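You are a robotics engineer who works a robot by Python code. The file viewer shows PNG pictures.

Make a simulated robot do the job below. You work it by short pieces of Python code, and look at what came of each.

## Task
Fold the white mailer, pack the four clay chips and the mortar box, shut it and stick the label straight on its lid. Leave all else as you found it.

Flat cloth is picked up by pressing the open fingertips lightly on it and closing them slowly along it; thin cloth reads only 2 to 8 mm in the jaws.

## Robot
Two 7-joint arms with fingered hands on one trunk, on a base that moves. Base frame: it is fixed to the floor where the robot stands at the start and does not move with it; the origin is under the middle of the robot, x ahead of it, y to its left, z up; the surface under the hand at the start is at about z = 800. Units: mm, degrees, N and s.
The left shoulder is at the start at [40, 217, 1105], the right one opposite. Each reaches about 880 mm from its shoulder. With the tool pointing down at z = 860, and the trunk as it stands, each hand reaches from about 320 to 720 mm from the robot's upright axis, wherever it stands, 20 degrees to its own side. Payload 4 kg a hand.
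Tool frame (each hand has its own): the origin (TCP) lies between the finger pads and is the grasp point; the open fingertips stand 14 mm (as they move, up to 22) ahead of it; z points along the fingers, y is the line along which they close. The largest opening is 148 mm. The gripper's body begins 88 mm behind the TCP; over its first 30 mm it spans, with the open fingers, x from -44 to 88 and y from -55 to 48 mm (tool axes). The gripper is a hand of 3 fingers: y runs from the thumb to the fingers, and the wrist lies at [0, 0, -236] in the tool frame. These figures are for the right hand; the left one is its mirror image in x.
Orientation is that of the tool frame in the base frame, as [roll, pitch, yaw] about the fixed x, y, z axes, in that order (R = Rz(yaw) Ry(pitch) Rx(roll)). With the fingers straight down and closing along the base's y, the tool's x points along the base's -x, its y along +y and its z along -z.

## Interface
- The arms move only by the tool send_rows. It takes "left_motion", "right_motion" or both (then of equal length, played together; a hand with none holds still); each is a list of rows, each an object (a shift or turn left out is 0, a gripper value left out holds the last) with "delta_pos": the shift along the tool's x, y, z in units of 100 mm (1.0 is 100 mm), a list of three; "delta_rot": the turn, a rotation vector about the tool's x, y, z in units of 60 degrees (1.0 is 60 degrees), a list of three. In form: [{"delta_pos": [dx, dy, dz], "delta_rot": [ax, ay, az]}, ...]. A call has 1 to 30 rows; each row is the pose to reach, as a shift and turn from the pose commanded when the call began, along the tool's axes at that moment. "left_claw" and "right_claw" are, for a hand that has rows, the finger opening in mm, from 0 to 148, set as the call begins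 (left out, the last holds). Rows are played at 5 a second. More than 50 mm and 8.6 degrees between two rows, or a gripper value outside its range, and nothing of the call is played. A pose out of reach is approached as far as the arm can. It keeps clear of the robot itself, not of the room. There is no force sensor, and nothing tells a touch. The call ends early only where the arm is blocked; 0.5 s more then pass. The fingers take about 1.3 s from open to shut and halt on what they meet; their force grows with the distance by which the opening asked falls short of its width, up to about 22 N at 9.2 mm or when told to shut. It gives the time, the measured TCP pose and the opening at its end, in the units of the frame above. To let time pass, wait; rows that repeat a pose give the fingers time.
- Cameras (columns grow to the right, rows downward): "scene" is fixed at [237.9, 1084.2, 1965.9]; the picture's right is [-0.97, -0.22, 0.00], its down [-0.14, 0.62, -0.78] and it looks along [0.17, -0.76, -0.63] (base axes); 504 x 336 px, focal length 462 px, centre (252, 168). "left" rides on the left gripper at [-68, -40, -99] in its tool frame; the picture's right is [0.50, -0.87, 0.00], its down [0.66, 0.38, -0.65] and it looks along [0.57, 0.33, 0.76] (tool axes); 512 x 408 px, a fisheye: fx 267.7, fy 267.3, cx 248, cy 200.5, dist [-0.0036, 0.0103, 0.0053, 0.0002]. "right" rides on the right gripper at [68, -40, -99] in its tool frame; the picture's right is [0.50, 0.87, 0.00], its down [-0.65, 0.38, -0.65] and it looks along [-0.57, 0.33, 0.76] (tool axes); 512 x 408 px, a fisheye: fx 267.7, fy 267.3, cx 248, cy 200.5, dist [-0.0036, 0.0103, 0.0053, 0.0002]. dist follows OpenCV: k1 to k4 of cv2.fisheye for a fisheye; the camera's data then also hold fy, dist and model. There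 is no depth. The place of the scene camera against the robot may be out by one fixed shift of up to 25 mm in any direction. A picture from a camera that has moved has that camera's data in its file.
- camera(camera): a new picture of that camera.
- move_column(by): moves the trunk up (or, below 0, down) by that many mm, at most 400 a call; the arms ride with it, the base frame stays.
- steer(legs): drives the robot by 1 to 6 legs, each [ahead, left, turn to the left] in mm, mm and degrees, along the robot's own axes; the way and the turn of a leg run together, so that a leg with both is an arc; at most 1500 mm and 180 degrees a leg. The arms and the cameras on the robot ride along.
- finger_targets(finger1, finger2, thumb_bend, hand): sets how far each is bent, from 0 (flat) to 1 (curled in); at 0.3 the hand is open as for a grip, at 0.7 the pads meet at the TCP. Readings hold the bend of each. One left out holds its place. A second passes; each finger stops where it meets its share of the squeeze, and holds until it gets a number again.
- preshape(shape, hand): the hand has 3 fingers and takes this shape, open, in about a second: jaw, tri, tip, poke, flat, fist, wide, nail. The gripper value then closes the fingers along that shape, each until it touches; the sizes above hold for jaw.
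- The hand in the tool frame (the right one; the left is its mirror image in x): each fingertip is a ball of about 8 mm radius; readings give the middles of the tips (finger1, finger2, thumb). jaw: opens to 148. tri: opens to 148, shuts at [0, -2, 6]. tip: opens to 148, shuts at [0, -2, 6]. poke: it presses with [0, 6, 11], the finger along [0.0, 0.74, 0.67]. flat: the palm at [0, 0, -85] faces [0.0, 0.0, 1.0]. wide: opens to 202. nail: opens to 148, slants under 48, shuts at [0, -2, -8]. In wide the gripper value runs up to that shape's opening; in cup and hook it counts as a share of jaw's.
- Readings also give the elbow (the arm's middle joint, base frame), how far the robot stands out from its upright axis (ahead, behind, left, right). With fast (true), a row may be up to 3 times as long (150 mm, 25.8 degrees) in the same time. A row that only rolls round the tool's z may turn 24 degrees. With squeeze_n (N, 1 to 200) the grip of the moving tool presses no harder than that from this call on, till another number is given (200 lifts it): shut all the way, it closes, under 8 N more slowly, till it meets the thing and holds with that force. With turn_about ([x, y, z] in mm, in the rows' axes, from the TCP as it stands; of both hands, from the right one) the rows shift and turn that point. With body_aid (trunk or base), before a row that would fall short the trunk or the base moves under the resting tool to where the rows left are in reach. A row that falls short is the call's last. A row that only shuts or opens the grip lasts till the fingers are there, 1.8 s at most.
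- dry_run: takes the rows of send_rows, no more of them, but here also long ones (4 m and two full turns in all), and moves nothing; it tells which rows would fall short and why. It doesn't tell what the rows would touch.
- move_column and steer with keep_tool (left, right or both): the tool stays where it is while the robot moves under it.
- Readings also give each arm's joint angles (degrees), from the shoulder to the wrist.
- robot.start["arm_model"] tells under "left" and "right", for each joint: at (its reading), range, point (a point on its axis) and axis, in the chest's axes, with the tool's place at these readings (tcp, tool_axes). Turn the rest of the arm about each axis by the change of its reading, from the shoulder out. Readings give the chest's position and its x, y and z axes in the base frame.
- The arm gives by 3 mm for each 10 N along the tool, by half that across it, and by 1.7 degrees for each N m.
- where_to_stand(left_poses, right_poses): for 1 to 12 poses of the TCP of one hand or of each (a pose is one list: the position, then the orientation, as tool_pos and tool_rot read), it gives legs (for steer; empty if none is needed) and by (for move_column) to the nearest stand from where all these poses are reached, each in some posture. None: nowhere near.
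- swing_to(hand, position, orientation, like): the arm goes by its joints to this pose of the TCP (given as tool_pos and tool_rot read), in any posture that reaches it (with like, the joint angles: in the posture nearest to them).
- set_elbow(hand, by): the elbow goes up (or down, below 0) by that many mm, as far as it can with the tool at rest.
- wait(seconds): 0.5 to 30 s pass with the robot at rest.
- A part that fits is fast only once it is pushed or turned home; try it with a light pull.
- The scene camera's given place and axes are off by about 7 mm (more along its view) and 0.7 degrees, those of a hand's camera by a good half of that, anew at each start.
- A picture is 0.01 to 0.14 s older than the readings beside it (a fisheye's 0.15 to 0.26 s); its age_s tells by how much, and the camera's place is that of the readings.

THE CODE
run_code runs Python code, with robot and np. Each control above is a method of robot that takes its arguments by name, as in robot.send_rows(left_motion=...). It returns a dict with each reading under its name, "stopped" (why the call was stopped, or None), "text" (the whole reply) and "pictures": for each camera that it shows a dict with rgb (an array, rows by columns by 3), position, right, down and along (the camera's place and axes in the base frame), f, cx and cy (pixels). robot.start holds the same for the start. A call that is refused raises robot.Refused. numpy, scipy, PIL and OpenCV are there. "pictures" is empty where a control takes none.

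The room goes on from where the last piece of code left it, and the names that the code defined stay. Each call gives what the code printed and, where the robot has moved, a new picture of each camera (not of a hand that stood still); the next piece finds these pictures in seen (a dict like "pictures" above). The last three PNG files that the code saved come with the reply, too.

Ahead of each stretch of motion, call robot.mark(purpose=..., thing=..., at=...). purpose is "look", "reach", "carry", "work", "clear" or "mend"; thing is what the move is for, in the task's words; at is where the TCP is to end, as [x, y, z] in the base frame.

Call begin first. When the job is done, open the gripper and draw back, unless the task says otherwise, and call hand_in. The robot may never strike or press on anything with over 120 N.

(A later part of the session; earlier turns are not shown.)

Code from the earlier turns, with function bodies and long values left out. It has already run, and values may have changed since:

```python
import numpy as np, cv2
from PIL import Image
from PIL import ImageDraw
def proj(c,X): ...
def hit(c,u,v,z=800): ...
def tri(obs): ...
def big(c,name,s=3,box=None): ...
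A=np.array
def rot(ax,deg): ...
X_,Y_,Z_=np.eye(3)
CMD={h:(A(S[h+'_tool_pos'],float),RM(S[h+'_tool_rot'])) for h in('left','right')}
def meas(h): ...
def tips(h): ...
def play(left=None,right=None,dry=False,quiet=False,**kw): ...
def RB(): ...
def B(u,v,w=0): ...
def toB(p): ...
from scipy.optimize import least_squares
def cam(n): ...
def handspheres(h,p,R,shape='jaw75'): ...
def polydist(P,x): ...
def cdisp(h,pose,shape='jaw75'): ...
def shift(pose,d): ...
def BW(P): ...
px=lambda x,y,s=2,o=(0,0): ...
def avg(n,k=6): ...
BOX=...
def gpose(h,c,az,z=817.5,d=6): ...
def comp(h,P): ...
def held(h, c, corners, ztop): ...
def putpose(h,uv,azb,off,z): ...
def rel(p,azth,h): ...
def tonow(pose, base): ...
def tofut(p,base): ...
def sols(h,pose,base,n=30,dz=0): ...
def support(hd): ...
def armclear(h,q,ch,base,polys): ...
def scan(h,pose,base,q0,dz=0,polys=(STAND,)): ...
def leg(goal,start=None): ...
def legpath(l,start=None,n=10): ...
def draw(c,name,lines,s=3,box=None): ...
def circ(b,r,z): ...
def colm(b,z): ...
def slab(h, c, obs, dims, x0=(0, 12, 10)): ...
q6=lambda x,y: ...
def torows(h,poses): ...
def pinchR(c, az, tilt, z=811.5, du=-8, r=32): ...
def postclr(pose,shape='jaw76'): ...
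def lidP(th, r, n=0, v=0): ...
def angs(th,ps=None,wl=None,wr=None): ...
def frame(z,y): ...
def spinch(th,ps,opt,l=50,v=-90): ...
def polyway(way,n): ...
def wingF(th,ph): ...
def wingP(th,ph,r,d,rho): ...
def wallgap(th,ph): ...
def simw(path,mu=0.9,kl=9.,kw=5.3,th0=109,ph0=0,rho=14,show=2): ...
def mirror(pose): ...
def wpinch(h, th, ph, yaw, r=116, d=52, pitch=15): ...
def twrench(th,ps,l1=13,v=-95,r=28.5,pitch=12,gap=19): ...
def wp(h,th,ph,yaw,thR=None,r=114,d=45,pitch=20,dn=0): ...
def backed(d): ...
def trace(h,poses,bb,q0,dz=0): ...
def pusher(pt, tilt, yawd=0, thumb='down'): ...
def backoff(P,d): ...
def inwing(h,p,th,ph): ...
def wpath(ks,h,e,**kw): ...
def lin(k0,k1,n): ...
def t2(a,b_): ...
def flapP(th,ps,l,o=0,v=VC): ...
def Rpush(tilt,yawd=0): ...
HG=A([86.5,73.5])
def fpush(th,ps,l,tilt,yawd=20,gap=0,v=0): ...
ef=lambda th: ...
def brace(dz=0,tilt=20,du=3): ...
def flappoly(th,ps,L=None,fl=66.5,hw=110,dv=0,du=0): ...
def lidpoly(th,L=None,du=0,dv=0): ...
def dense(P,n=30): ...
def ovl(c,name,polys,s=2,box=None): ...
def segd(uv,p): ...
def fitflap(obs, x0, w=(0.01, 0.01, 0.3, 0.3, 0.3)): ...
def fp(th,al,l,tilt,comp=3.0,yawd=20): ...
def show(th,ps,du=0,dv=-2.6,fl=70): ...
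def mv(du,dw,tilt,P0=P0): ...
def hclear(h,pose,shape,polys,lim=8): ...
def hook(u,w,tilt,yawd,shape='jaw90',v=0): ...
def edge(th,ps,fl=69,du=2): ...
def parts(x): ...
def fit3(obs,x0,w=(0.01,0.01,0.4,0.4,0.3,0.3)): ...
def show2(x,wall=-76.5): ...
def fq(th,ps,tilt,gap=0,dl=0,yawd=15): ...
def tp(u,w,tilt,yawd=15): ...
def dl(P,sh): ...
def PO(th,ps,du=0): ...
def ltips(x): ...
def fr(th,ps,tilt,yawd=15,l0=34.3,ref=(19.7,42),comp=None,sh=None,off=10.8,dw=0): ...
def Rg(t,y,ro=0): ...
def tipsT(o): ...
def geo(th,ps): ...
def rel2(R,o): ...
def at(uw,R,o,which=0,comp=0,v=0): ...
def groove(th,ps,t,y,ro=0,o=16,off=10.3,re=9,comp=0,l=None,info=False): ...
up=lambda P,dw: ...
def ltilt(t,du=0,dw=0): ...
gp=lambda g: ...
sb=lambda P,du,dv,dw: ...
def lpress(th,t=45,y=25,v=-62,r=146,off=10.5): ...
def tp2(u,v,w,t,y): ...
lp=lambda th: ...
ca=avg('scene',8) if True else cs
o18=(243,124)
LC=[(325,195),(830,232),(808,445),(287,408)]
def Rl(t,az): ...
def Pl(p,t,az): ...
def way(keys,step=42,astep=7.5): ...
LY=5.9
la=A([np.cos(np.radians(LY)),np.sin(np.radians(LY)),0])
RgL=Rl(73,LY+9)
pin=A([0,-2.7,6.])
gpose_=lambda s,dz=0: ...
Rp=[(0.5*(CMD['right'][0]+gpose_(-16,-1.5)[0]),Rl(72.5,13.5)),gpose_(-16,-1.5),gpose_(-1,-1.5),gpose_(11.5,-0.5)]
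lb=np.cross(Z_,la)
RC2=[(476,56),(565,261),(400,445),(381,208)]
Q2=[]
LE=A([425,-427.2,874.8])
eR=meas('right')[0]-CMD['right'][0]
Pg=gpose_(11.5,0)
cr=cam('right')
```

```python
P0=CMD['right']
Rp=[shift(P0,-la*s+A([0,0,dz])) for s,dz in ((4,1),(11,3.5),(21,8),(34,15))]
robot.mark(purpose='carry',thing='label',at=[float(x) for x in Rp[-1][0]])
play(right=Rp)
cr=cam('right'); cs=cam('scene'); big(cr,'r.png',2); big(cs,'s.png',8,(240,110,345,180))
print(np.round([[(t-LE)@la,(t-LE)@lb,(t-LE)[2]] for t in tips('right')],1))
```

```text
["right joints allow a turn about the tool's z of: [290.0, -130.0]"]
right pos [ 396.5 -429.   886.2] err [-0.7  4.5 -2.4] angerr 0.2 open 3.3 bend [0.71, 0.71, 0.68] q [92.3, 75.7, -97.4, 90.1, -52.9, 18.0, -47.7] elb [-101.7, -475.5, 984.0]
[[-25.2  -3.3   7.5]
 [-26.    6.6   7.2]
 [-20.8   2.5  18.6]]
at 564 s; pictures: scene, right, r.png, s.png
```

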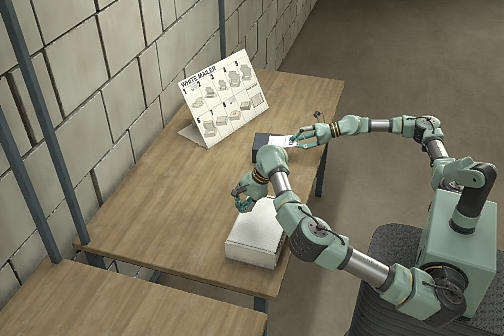

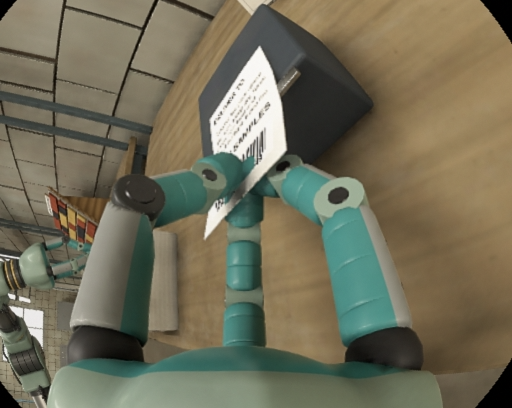

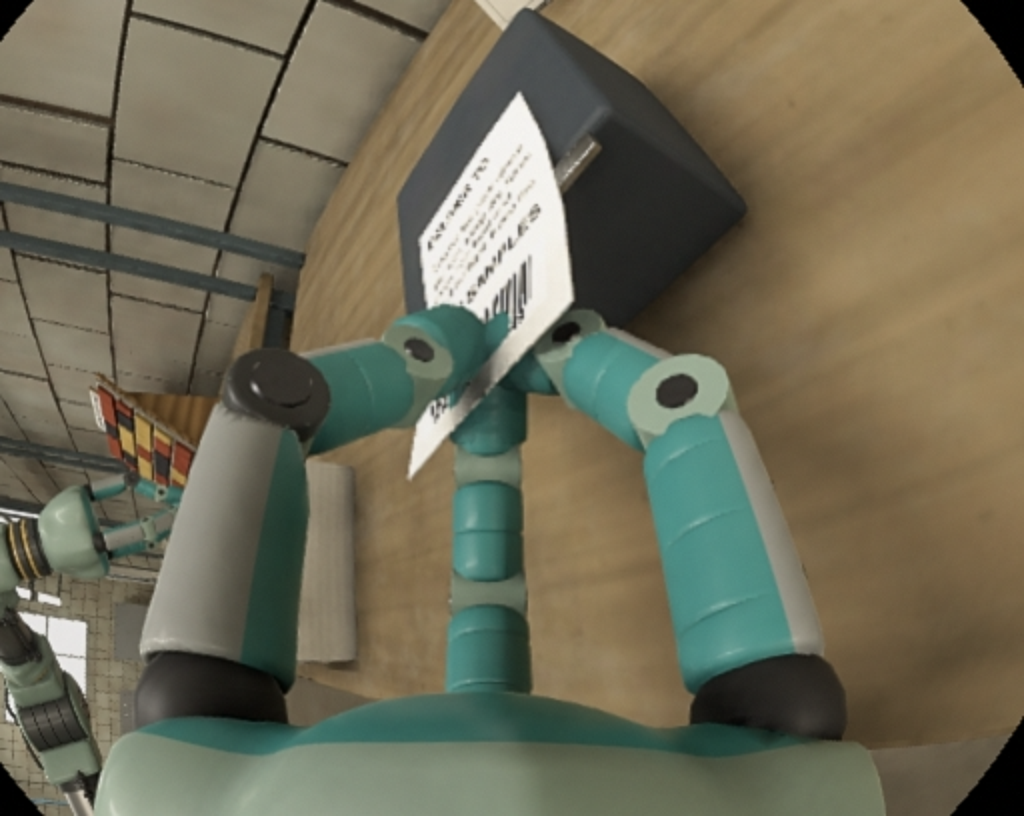

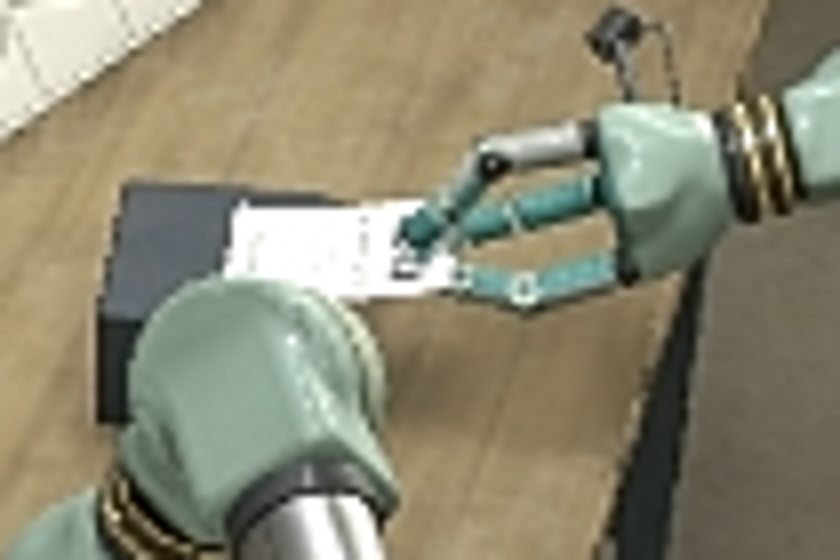

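```python
P0=CMD['right']
k=[P0,Pl([388,-428,912],73,14.5),Pl([384,-400,950],72,14),Pl([384,-330,975],70,12)]
Rp=way(k,40)
robot.mark(purpose='carry',thing='label',at=[float(x) for x in B(-45,0,100)])
play(right=Rp)
cr=avg('right',2); cs=avg('scene',4); cl=cam('left'); big(cr,'r.png',2); big(cs,'s.png',10,(245,105,345,180)); big(cl,'l.png',2)
```

```text
["right joints allow a turn about the tool's z of: [160.0, -220.0]"]
right pos [ 385.3 -330.2  973.6] err [ 1.3 -0.2 -1.4] angerr 0.2 open 2.8 bend [0.71, 0.71, 0.68] q [119.6, 72.6, -112.4, 110.3, -118.6, 30.7, 25.4] elb [-100.1, -470.1, 1040.6]
at 566 s; pictures: scene, right, r.png, s.png, l.png
```

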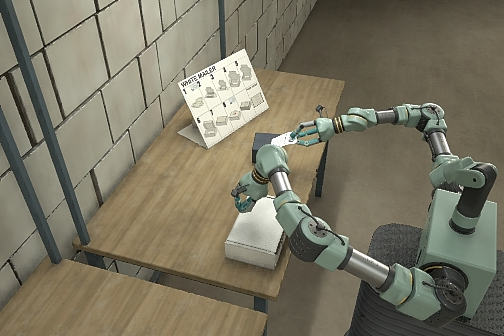

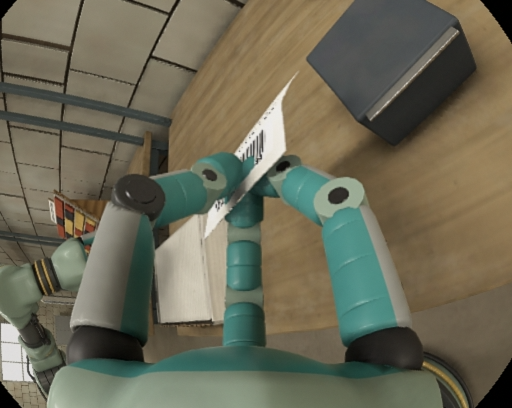

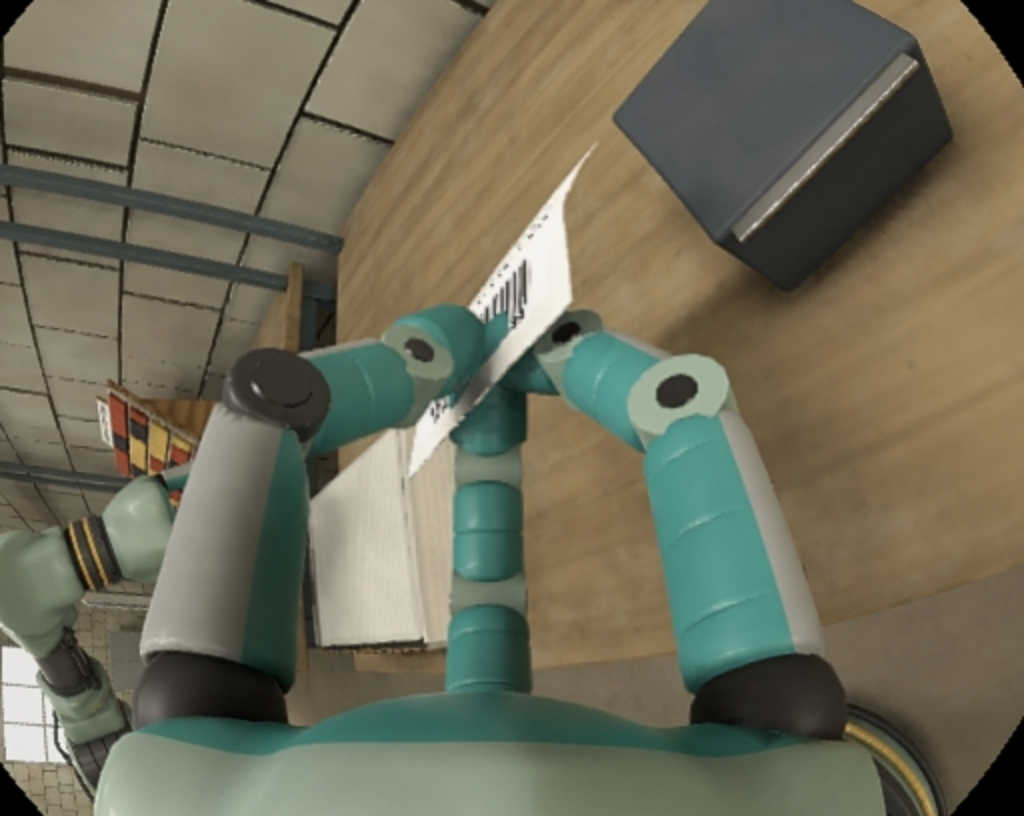

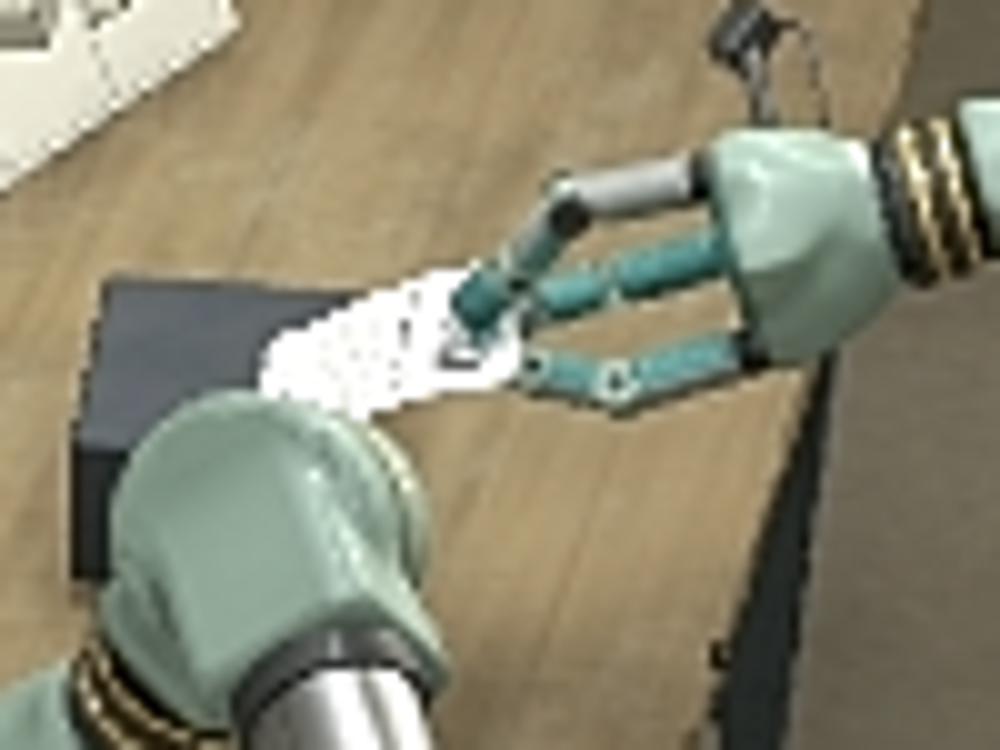

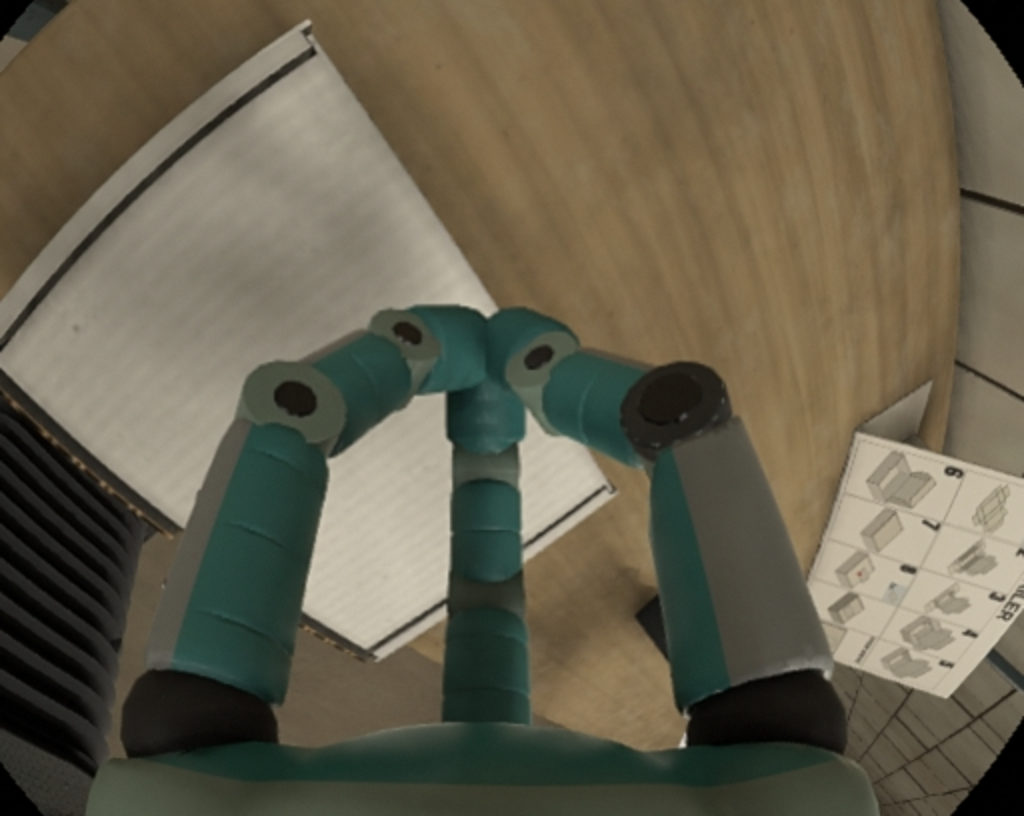

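```python
big(cr,'a.png',7,(190,60,310,250))
o10=(245,105)
def labelpts(x,R,p,n=3,Ls=114.,Wd=76.):
    # x: near-edge middle in tool (3), yaw, pitch, roll, bends
    R0=A([[0,-1,0],[0,0,-1],[1,0,0]],float)  # label axes (long, left, up) in the tool frame
    Rl_=R0@rot(Z_,x[3])@rot(Y_,x[4])@rot(X_,x[5]); c=A(x[:3],float); Ls_,Rs_=[],[]
    for i in range(n+1):
        Ls_.append(c+Rl_@A([0,Wd/2,0])); Rs_.append(c-Rl_@A([0,Wd/2,0]))
        if i<n:
            if i>0: Rl_=Rl_@rot(Y_,x[5+i])
            c=c+Rl_@A([Ls/n,0,0])
    return A(Ls_)@R.T+p,A(Rs_)@R.T+p
pm,Rm=meas('right')
def f(x):
    Lf,Rt=labelpts(x,Rm,pm)
    r=list(proj(cr,Rt[0])-px(573,302))+list(proj(cr,Lf[0])-px(409,479))+list(proj(cr,Rt[1])-px(564,204))+list(proj(cr,Rt[3])-px(597,143))
    r+=list(1.5*(proj(cs,Rt[3])-px(265,350,10,o10)))+list(1.5*(proj(cs,Lf[0])-px(520,377,10,o10)))
    r.append(segd(proj(cr,np.linspace(Lf[0],Lf[1],20)),px(417,425)))
    r.append(segd(proj(cr,np.linspace(Rt[1],Lf[1],20)),px(470,305))*.5)
    return np.r_[r,0.5*(x[1]+2.7),0.02*(x[6]-20),0.02*(x[7]-10)]
s=least_squares(f,[0,-2.7,-6,-9,0,0,20,10],loss='soft_l1'); xl=s.x; print(np.round(xl,1),np.round(s.fun,1))
Lf,Rt=labelpts(xl,Rm,pm); print(np.round(Lf,1),np.round(Rt,1))
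def ovw(c,name,polys,s=2,box=None):
    img=c['rgb']; box=box or (0,0,img.shape[1],img.shape[0])
    im=Image.fromarray(img[box[1]:box[3],box[0]:box[2]]).resize(((box[2]-box[0])*s,(box[3]-box[1])*s),Image.BICUBIC); d=ImageDraw.Draw(im,'RGBA')
    cols=[(255,0,0,170),(0,0,255,170),(0,160,0,170),(255,0,255,170)]
    for i,P in enumerate(polys):
        uv=(proj(c,dense(A(P,float),12))+0.5-A(box[:2]))*s; d.line([tuple(p) for p in uv],fill=cols[i%4],width=1)
    im.save(name)
PP=[np.r_[Lf,Rt[::-1]]]
ovw(cr,'r.png',PP,5,(170,50,330,260)); ovw(cs,'s.png',PP,10,(245,105,345,180))
```

```text
[-3.3 -2.1 -7.2 -9.1 -2.4  1.7 15.7  1.8] [ 0.4 -0.4 -0.3 -0.1 -0.9  0.6  0.1 -0.2  1.  -0.5 -0.6  0.2  0.1  2.4  0.3 -0.1 -0.2]
[[ 376.8 -290.3  977.2]
 [ 413.  -288.8  965.8]
 [ 444.8 -287.7  945. ]
 [ 476.  -286.6  923.3]] [[ 380.6 -366.2  978.9]
 [ 416.8 -364.6  967.5]
 [ 448.6 -363.5  946.8]
 [ 479.7 -362.5  925. ]]
at 566 s; pictures: a.png, r.png, s.png
```

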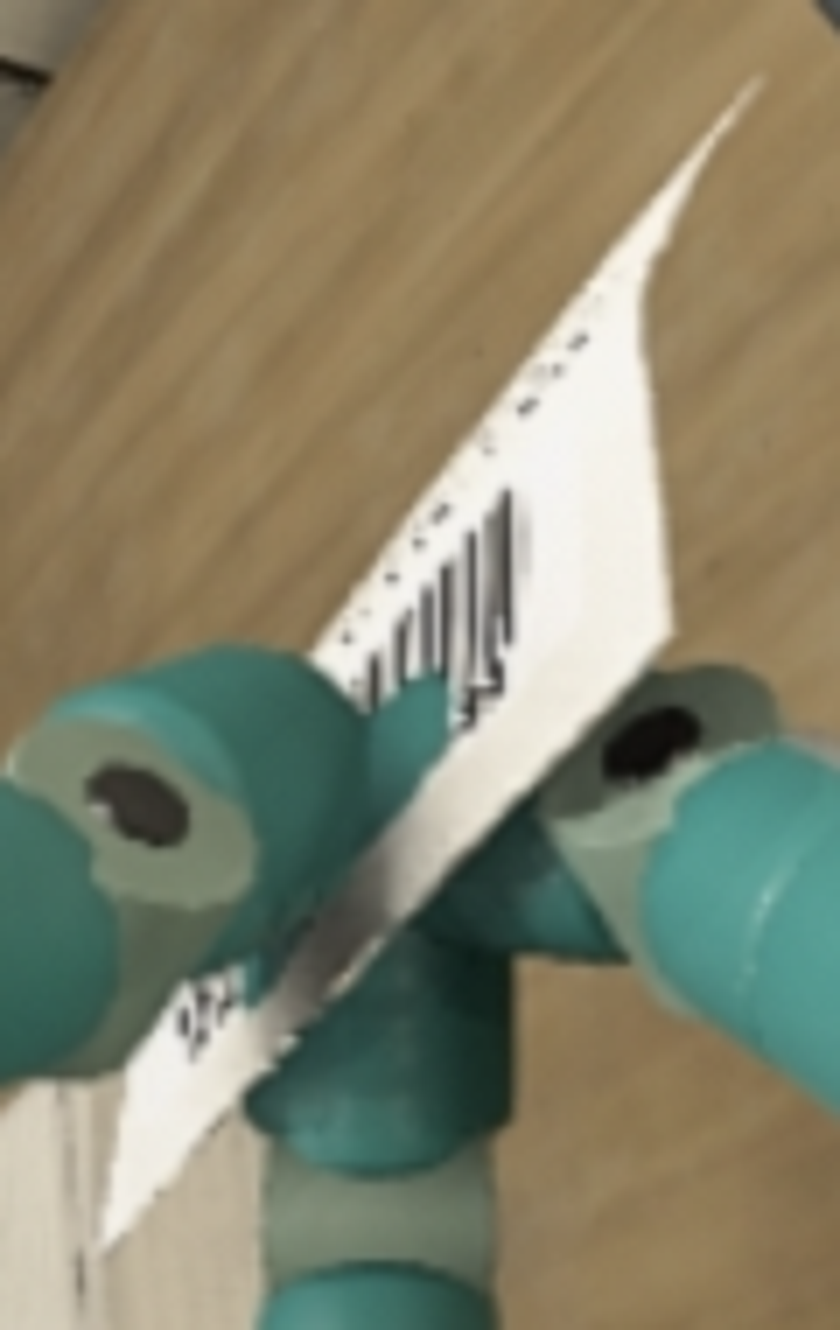

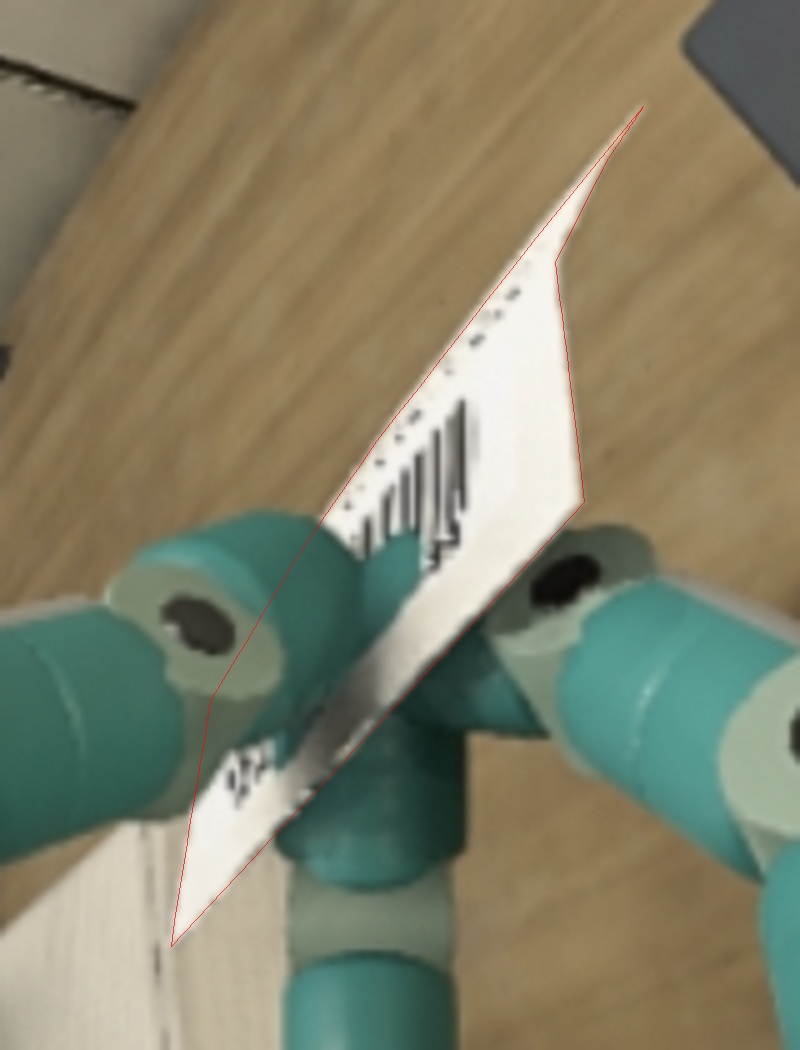

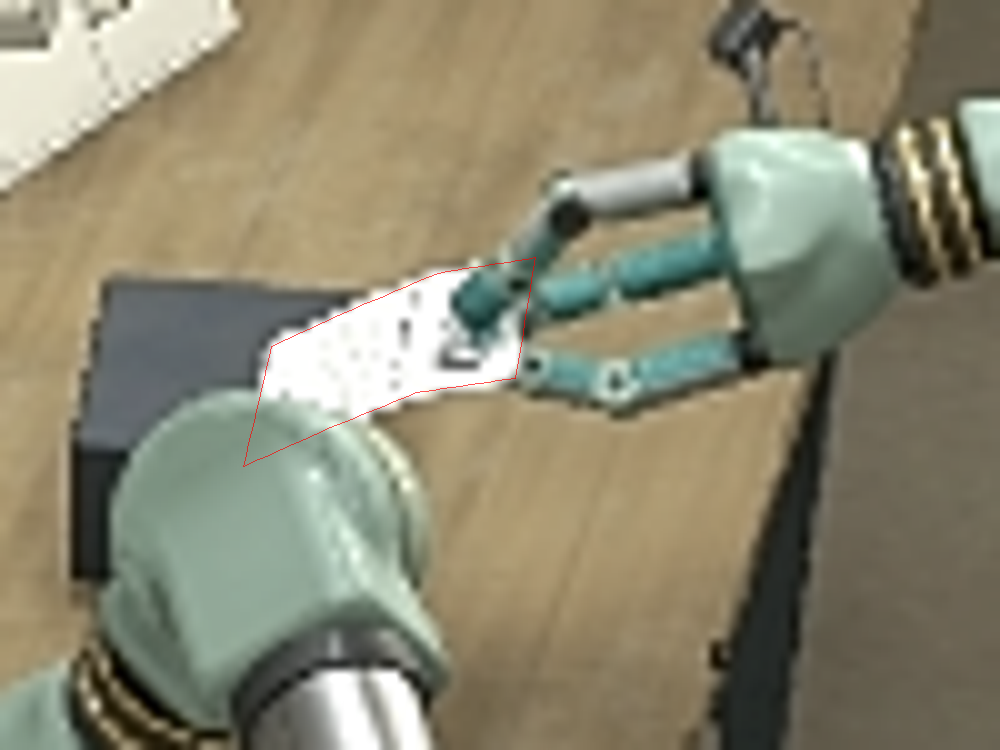

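```python
cN=B(4.3,-3,0); BOX=dict(BOX); BOX['c']=A([cN[0],cN[1],800.]); BOX['yaw']=-5.2; print(BOX)
HG[0]=83; DU=0; LL=163.5
lidP0=[[83,115,74],[-80.5,115,74],[-80.5,-115,74],[83,-115,74]]; rim=[[84,126,73],[-82,126,73],[-82,-126,73],[84,-126,73]]
tgt=[[58,38,74.5],[-56,38,74.5],[-56,-38,74.5],[58,-38,74.5]]
ovl(cl,'l.png',[lidP0,rim,tgt]); ovl(cr,'r.png',[lidP0,rim,tgt],4,(130,190,260,340))
R0L=A([[0,-1,0],[0,0,-1],[1,0,0]],float)
def labpose(u,v,w,pitch,yaw=0,x=None):
    x=xl if x is None else x
    Rl_=R0L@rot(Z_,x[3])@rot(Y_,x[4])@rot(X_,x[5]); R=RB()@rot(Z_,yaw)@rot(Y_,pitch)@Rl_.T
    return (B(u,v,w)-R@A(x[:3])-eR,R)
eR=A([1.2,1.2,-0.3])
Hv=labpose(-35,0,152,25)
k=[CMD['right'],labpose(-42,-200,172,21,3),labpose(-38,-80,163,23,1),Hv]
Rp=way(k,42)
oth=handspheres('left',*meas('left'),'jaw0')
for P in Rp[-5:]:
    Lf,Rt=labelpts(xl,P[1],P[0]+eR); W=np.r_[Lf,Rt[::-1]]
    dm=min(min(polydist(A([Lf[i],Lf[i+1],Rt[i+1],Rt[i]]),c)-r for i in range(3)) for m,c,r in oth)
    print(np.round(toB(P[0]),1),dl(P,'jaw5'),'label-left %.0f'%dm,np.round(toB(Lf[3]),1),np.round(toB(Rt[3]),1))
low=[labpose(-38,0,136,26),labpose(-47,0,116,27),labpose(-51.5,0,97,27)]
print([np.round(np.degrees(np.arccos(-P[1][2,2])),1) for P in [Hv]+low])
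play(right=Rp+low,dry=True);
```

```text
{'c': array([439.9,  27.3, 800. ]), 'yaw': -5.2, 'roll': 0, 'tilt': 0}
[ -35.5 -163.2  164.3] (128, 'f22', 'f21') label-left 96 [  52.7 -118.2  107.9] [  55.8 -194.1  107.9]
[ -34.2 -123.3  161.3] (93, 'f22', 'f21') label-left 61 [ 53.8 -79.3 103.8] [  56.  -155.2  103.8]
[-33.  -83.4 158.2] (60, 'thtip', 'f21') label-left 33 [ 54.9 -40.4  99.7] [  56.2 -116.4   99.7]
[-31.6 -43.4 152.6] (34, 'th2', 'f21') label-left 29 [55.6 -1.2 92.6] [ 56.3 -77.2  92.6]
[-30.2  -3.5 147. ] (14, 'th1', 'palm') label-left 33 [56.3 38.  85.5] [ 56.3 -38.   85.5]
[np.float64(62.7), np.float64(61.7), np.float64(60.7), np.float64(60.7)]
every row is in reach
right fingertips at the last pose, as now bent (base frame): [[396.0, 26.0, 886.0], [396.0, 36.0, 886.0], [402.0, 30.0, 897.0]]
at 566 s; pictures: scene, l.png, r.png
```

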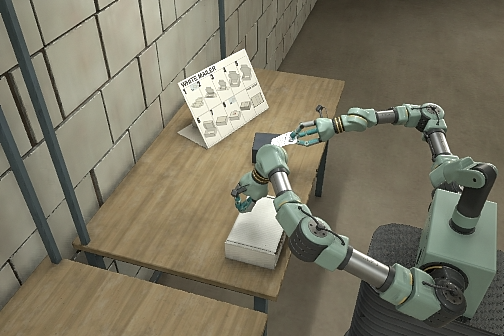

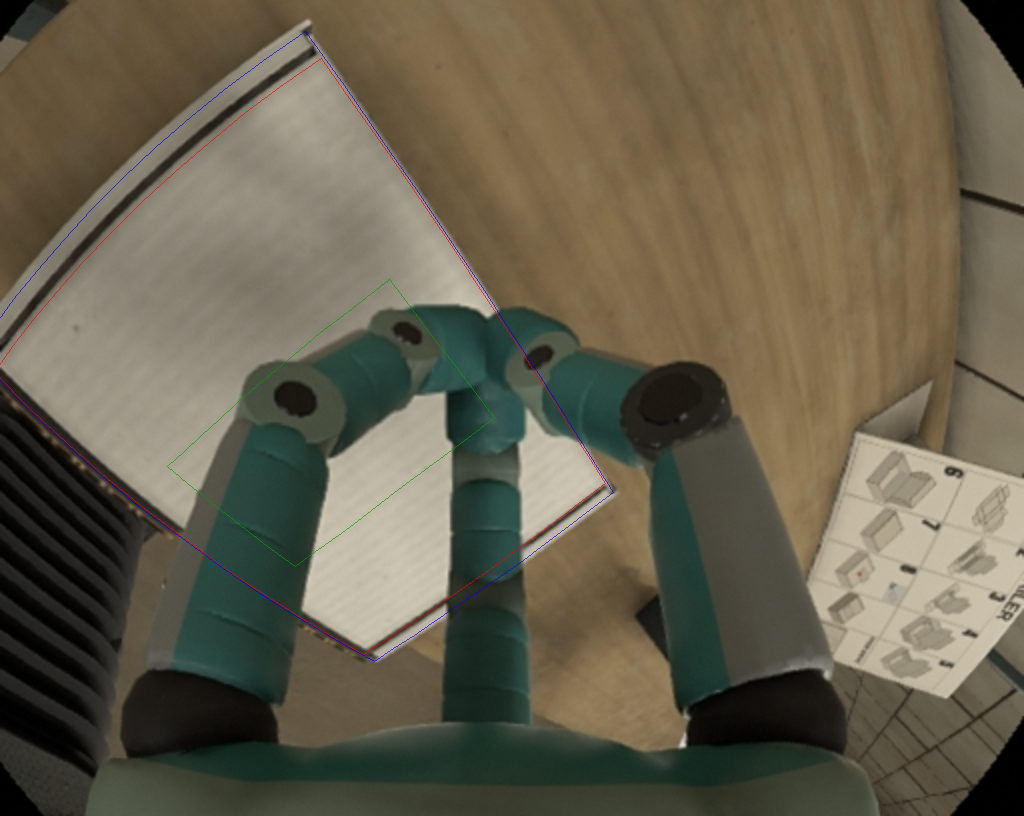

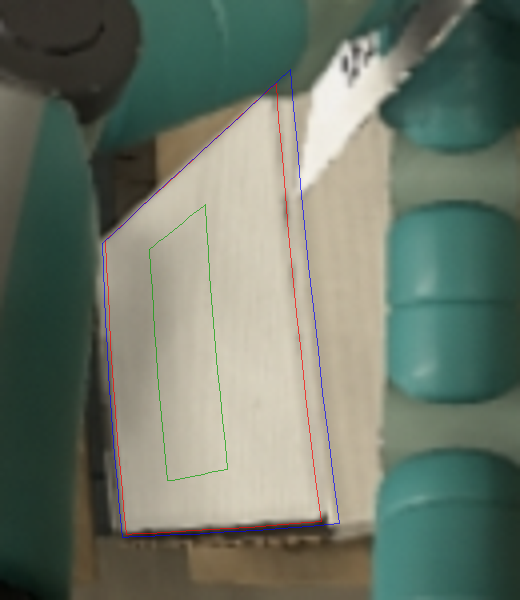

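```python
robot.mark(purpose='carry',thing='label',at=[float(x) for x in Hv[0]])
play(right=Rp)
cr=avg('right',2); cs=avg('scene',3); cl=avg('left',2)
pm,Rm=meas('right'); Lf,Rt=labelpts(xl,Rm,pm); print(np.round([toB(p) for p in Lf],1),np.round([toB(p) for p in Rt],1))
PP=[np.r_[Lf,Rt[::-1]],BW(A(lidP0,float)),BW(A(tgt,float))]
ovw(cl,'l.png',PP,2); ovw(cr,'r.png',PP,2); ovw(cs,'s.png',PP,8,(215,165,345,280))
```

```text
["right joints allow a turn about the tool's z of: [90.0, -310.0]"]
right pos [410.6  28.1 946.4] err [ 1.1  1.6 -0.6] angerr 0.3 open 2.8 bend [0.71, 0.71, 0.68] q [116.6, 17.9, -106.3, 119.6, -162.5, 86.6, 79.6] elb [142.2, -250.8, 1136.6]
[[-35.3  38.3 151.6]
 [ -0.8  38.4 135.5]
 [ 28.   38.5 110.7]
 [ 56.   38.5  85.1]] [[-35.  -37.7 151.8]
 [ -0.5 -37.6 135.8]
 [ 28.3 -37.5 111. ]
 [ 56.3 -37.5  85.3]]
at 569 s; pictures: scene, right, l.png, r.png, s.png
```

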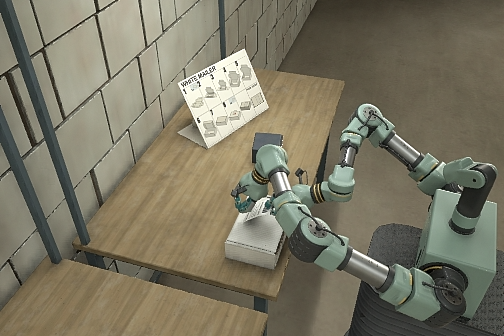

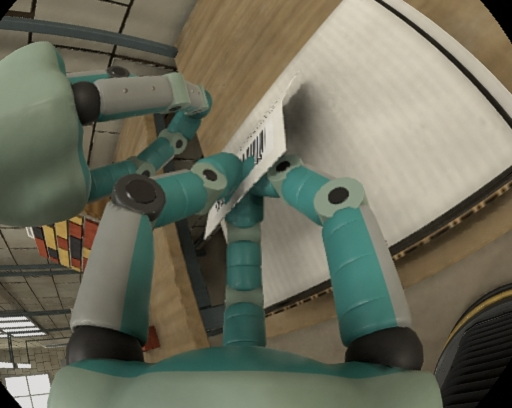

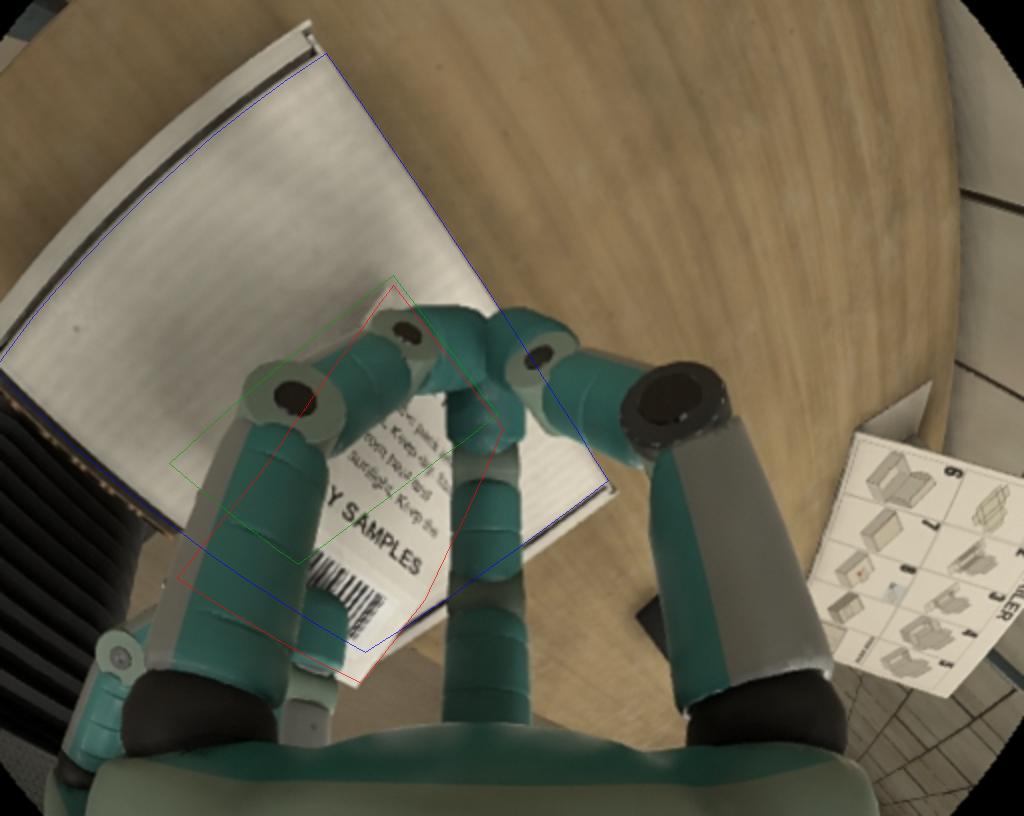

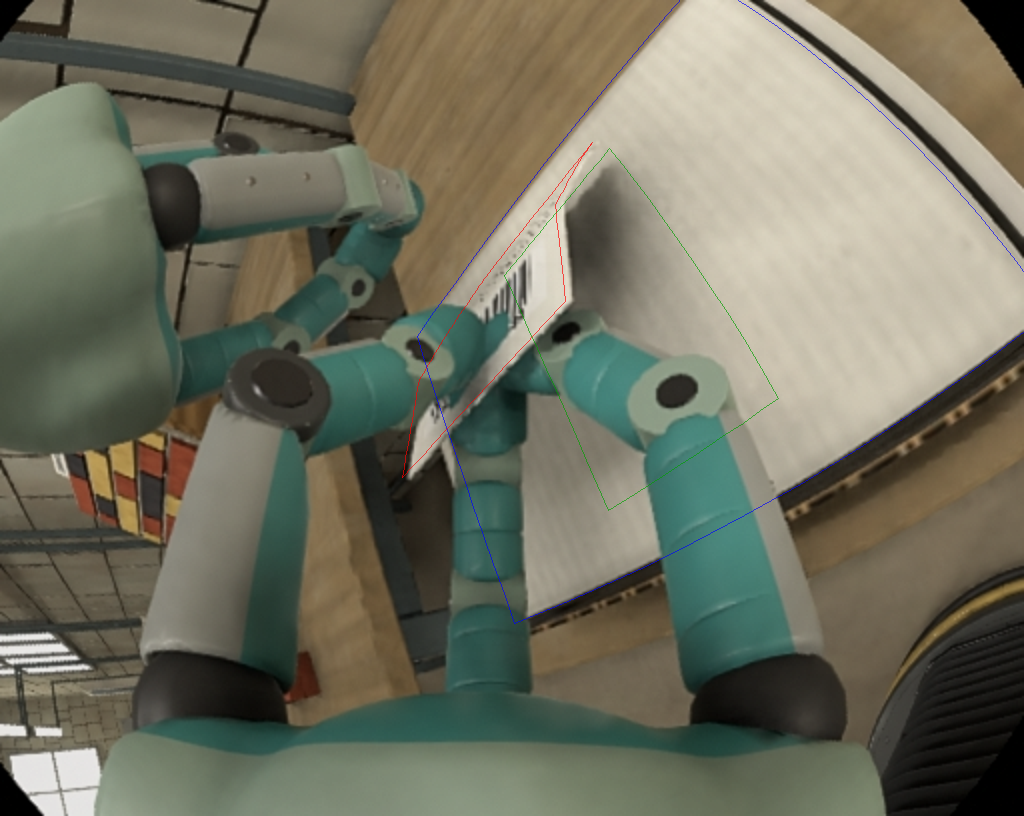

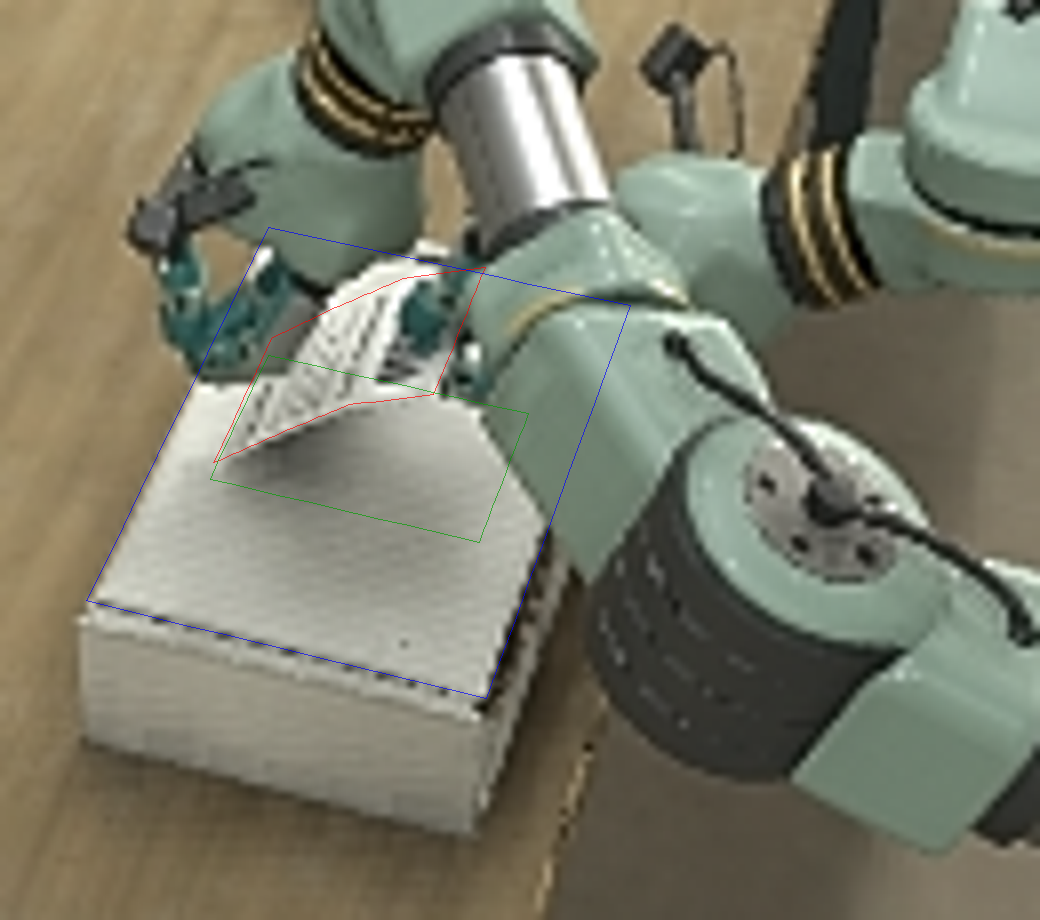

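```python
eR=meas('right')[0]-CMD['right'][0]; eL=meas('left')[0]-CMD['left'][0]; print(eR,eL)
Rp=[labpose(-34,0,145,25.5),labpose(-40.5,0,133,26),labpose(-46.5,0,121,26.5),labpose(-50.5,0,109,27),labpose(-52.5,0,99,27)]
def lpr(u,w,t=8,v=0):
    R=Rpush(t); return (B(u,v,w)-R@A([0,0,6.])-eL,R)
Lp=[lpr(58,140,21,21),lpr(54,134,17,15),lpr(49,124,13,9),lpr(44,112,10,4),lpr(40,98,8,0)]
Lpress=[lpr(39,88),lpr(39,81),lpr(39,79.5)]
for Pr,Pq in list(zip(Rp,Lp))+[(Rp[-1],Lpress[-1])]:
    oth=handspheres('left',*shift(Pq,eL),'jaw0'); print(np.round(toB(Pr[0]),1),dl(shift(Pr,eR),'jaw5'),hclear('right',shift(Pr,eR),'jaw5',dict(lid=lidP0,F=[[-88,-122,72],[-88,122,72],[-82,122,0],[-82,-122,0]]),6))
play(left=Lp+Lpress,right=Rp,dry=True)
robot.mark(purpose='carry',thing='label',at=[float(x) for x in Rp[-1][0]])
play(left=Lp,right=Rp)
cr=avg('right',2); cs=avg('scene',3); cl=avg('left',2)
PP=[BW(A(lidP0,float)),BW(A(tgt,float))]
ovw(cl,'l.png',PP,2); ovw(cr,'r.png',PP,2); ovw(cs,'s.png',PP,8,(215,165,345,280))
```

```text
[ 1.1  1.6 -0.6] [ 0.9 -0.7  0.1]
[-29.1  -3.8 140.2] (14, 'th1', 'palm') 
[-35.7  -3.8 128.2] (27, 'th1', 'palm') 
[-41.7  -3.8 116.1] (34, 'th1', 'palm') 
[-45.8  -3.8 104.1] (37, 'th1', 'palm') 
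[-47.8  -3.8  94.1] (36, 'th1', 'palm') f11/lid:1 f12/lid:2 f1tip/lid:2 f2tip/lid:3 f22/lid:3 f21/lid:4 f11/F:5
[-47.8  -3.8  94.1] (24, 'th1', 'palm') f11/lid:1 f12/lid:2 f1tip/lid:2 f2tip/lid:3 f22/lid:3 f21/lid:4 f11/F:5
every row is in reach
left fingertips at the last pose, as now bent (base frame): [[476.0, 30.0, 879.0], [475.0, 19.0, 878.0], [485.0, 23.0, 880.0]]
right fingertips at the last pose, as now bent (base frame): [[396.0, 25.0, 888.0], [395.0, 35.0, 889.0], [401.0, 30.0, 899.0]]
["left joints allow a turn about the tool's z of: [180.0, -170.0]", "right joints allow a turn about the tool's z of: [70.0, -310.0]"]
left pos [478.1  24.2 903.7] err [ 0.1 -0.2 -0.1] angerr 0.3 open 0.0 bend [0.71, 0.71, 0.7] q [108.0, 1.7, -96.8, 45.4, -116.3, 113.6, 10.8] elb [258.2, 231.6, 1094.4]
right pos [392.4  30.5 891.5] err [ 0.4  2.7 -2.6] angerr 0.2 open 2.8 bend [0.71, 0.71, 0.68] q [125.2, 10.1, -124.9, 123.8, -164.1, 76.9, 104.4] elb [136.2, -206.6, 1179.1]
at 571 s; pictures: scene, right, left, l.png, r.png, s.png
```

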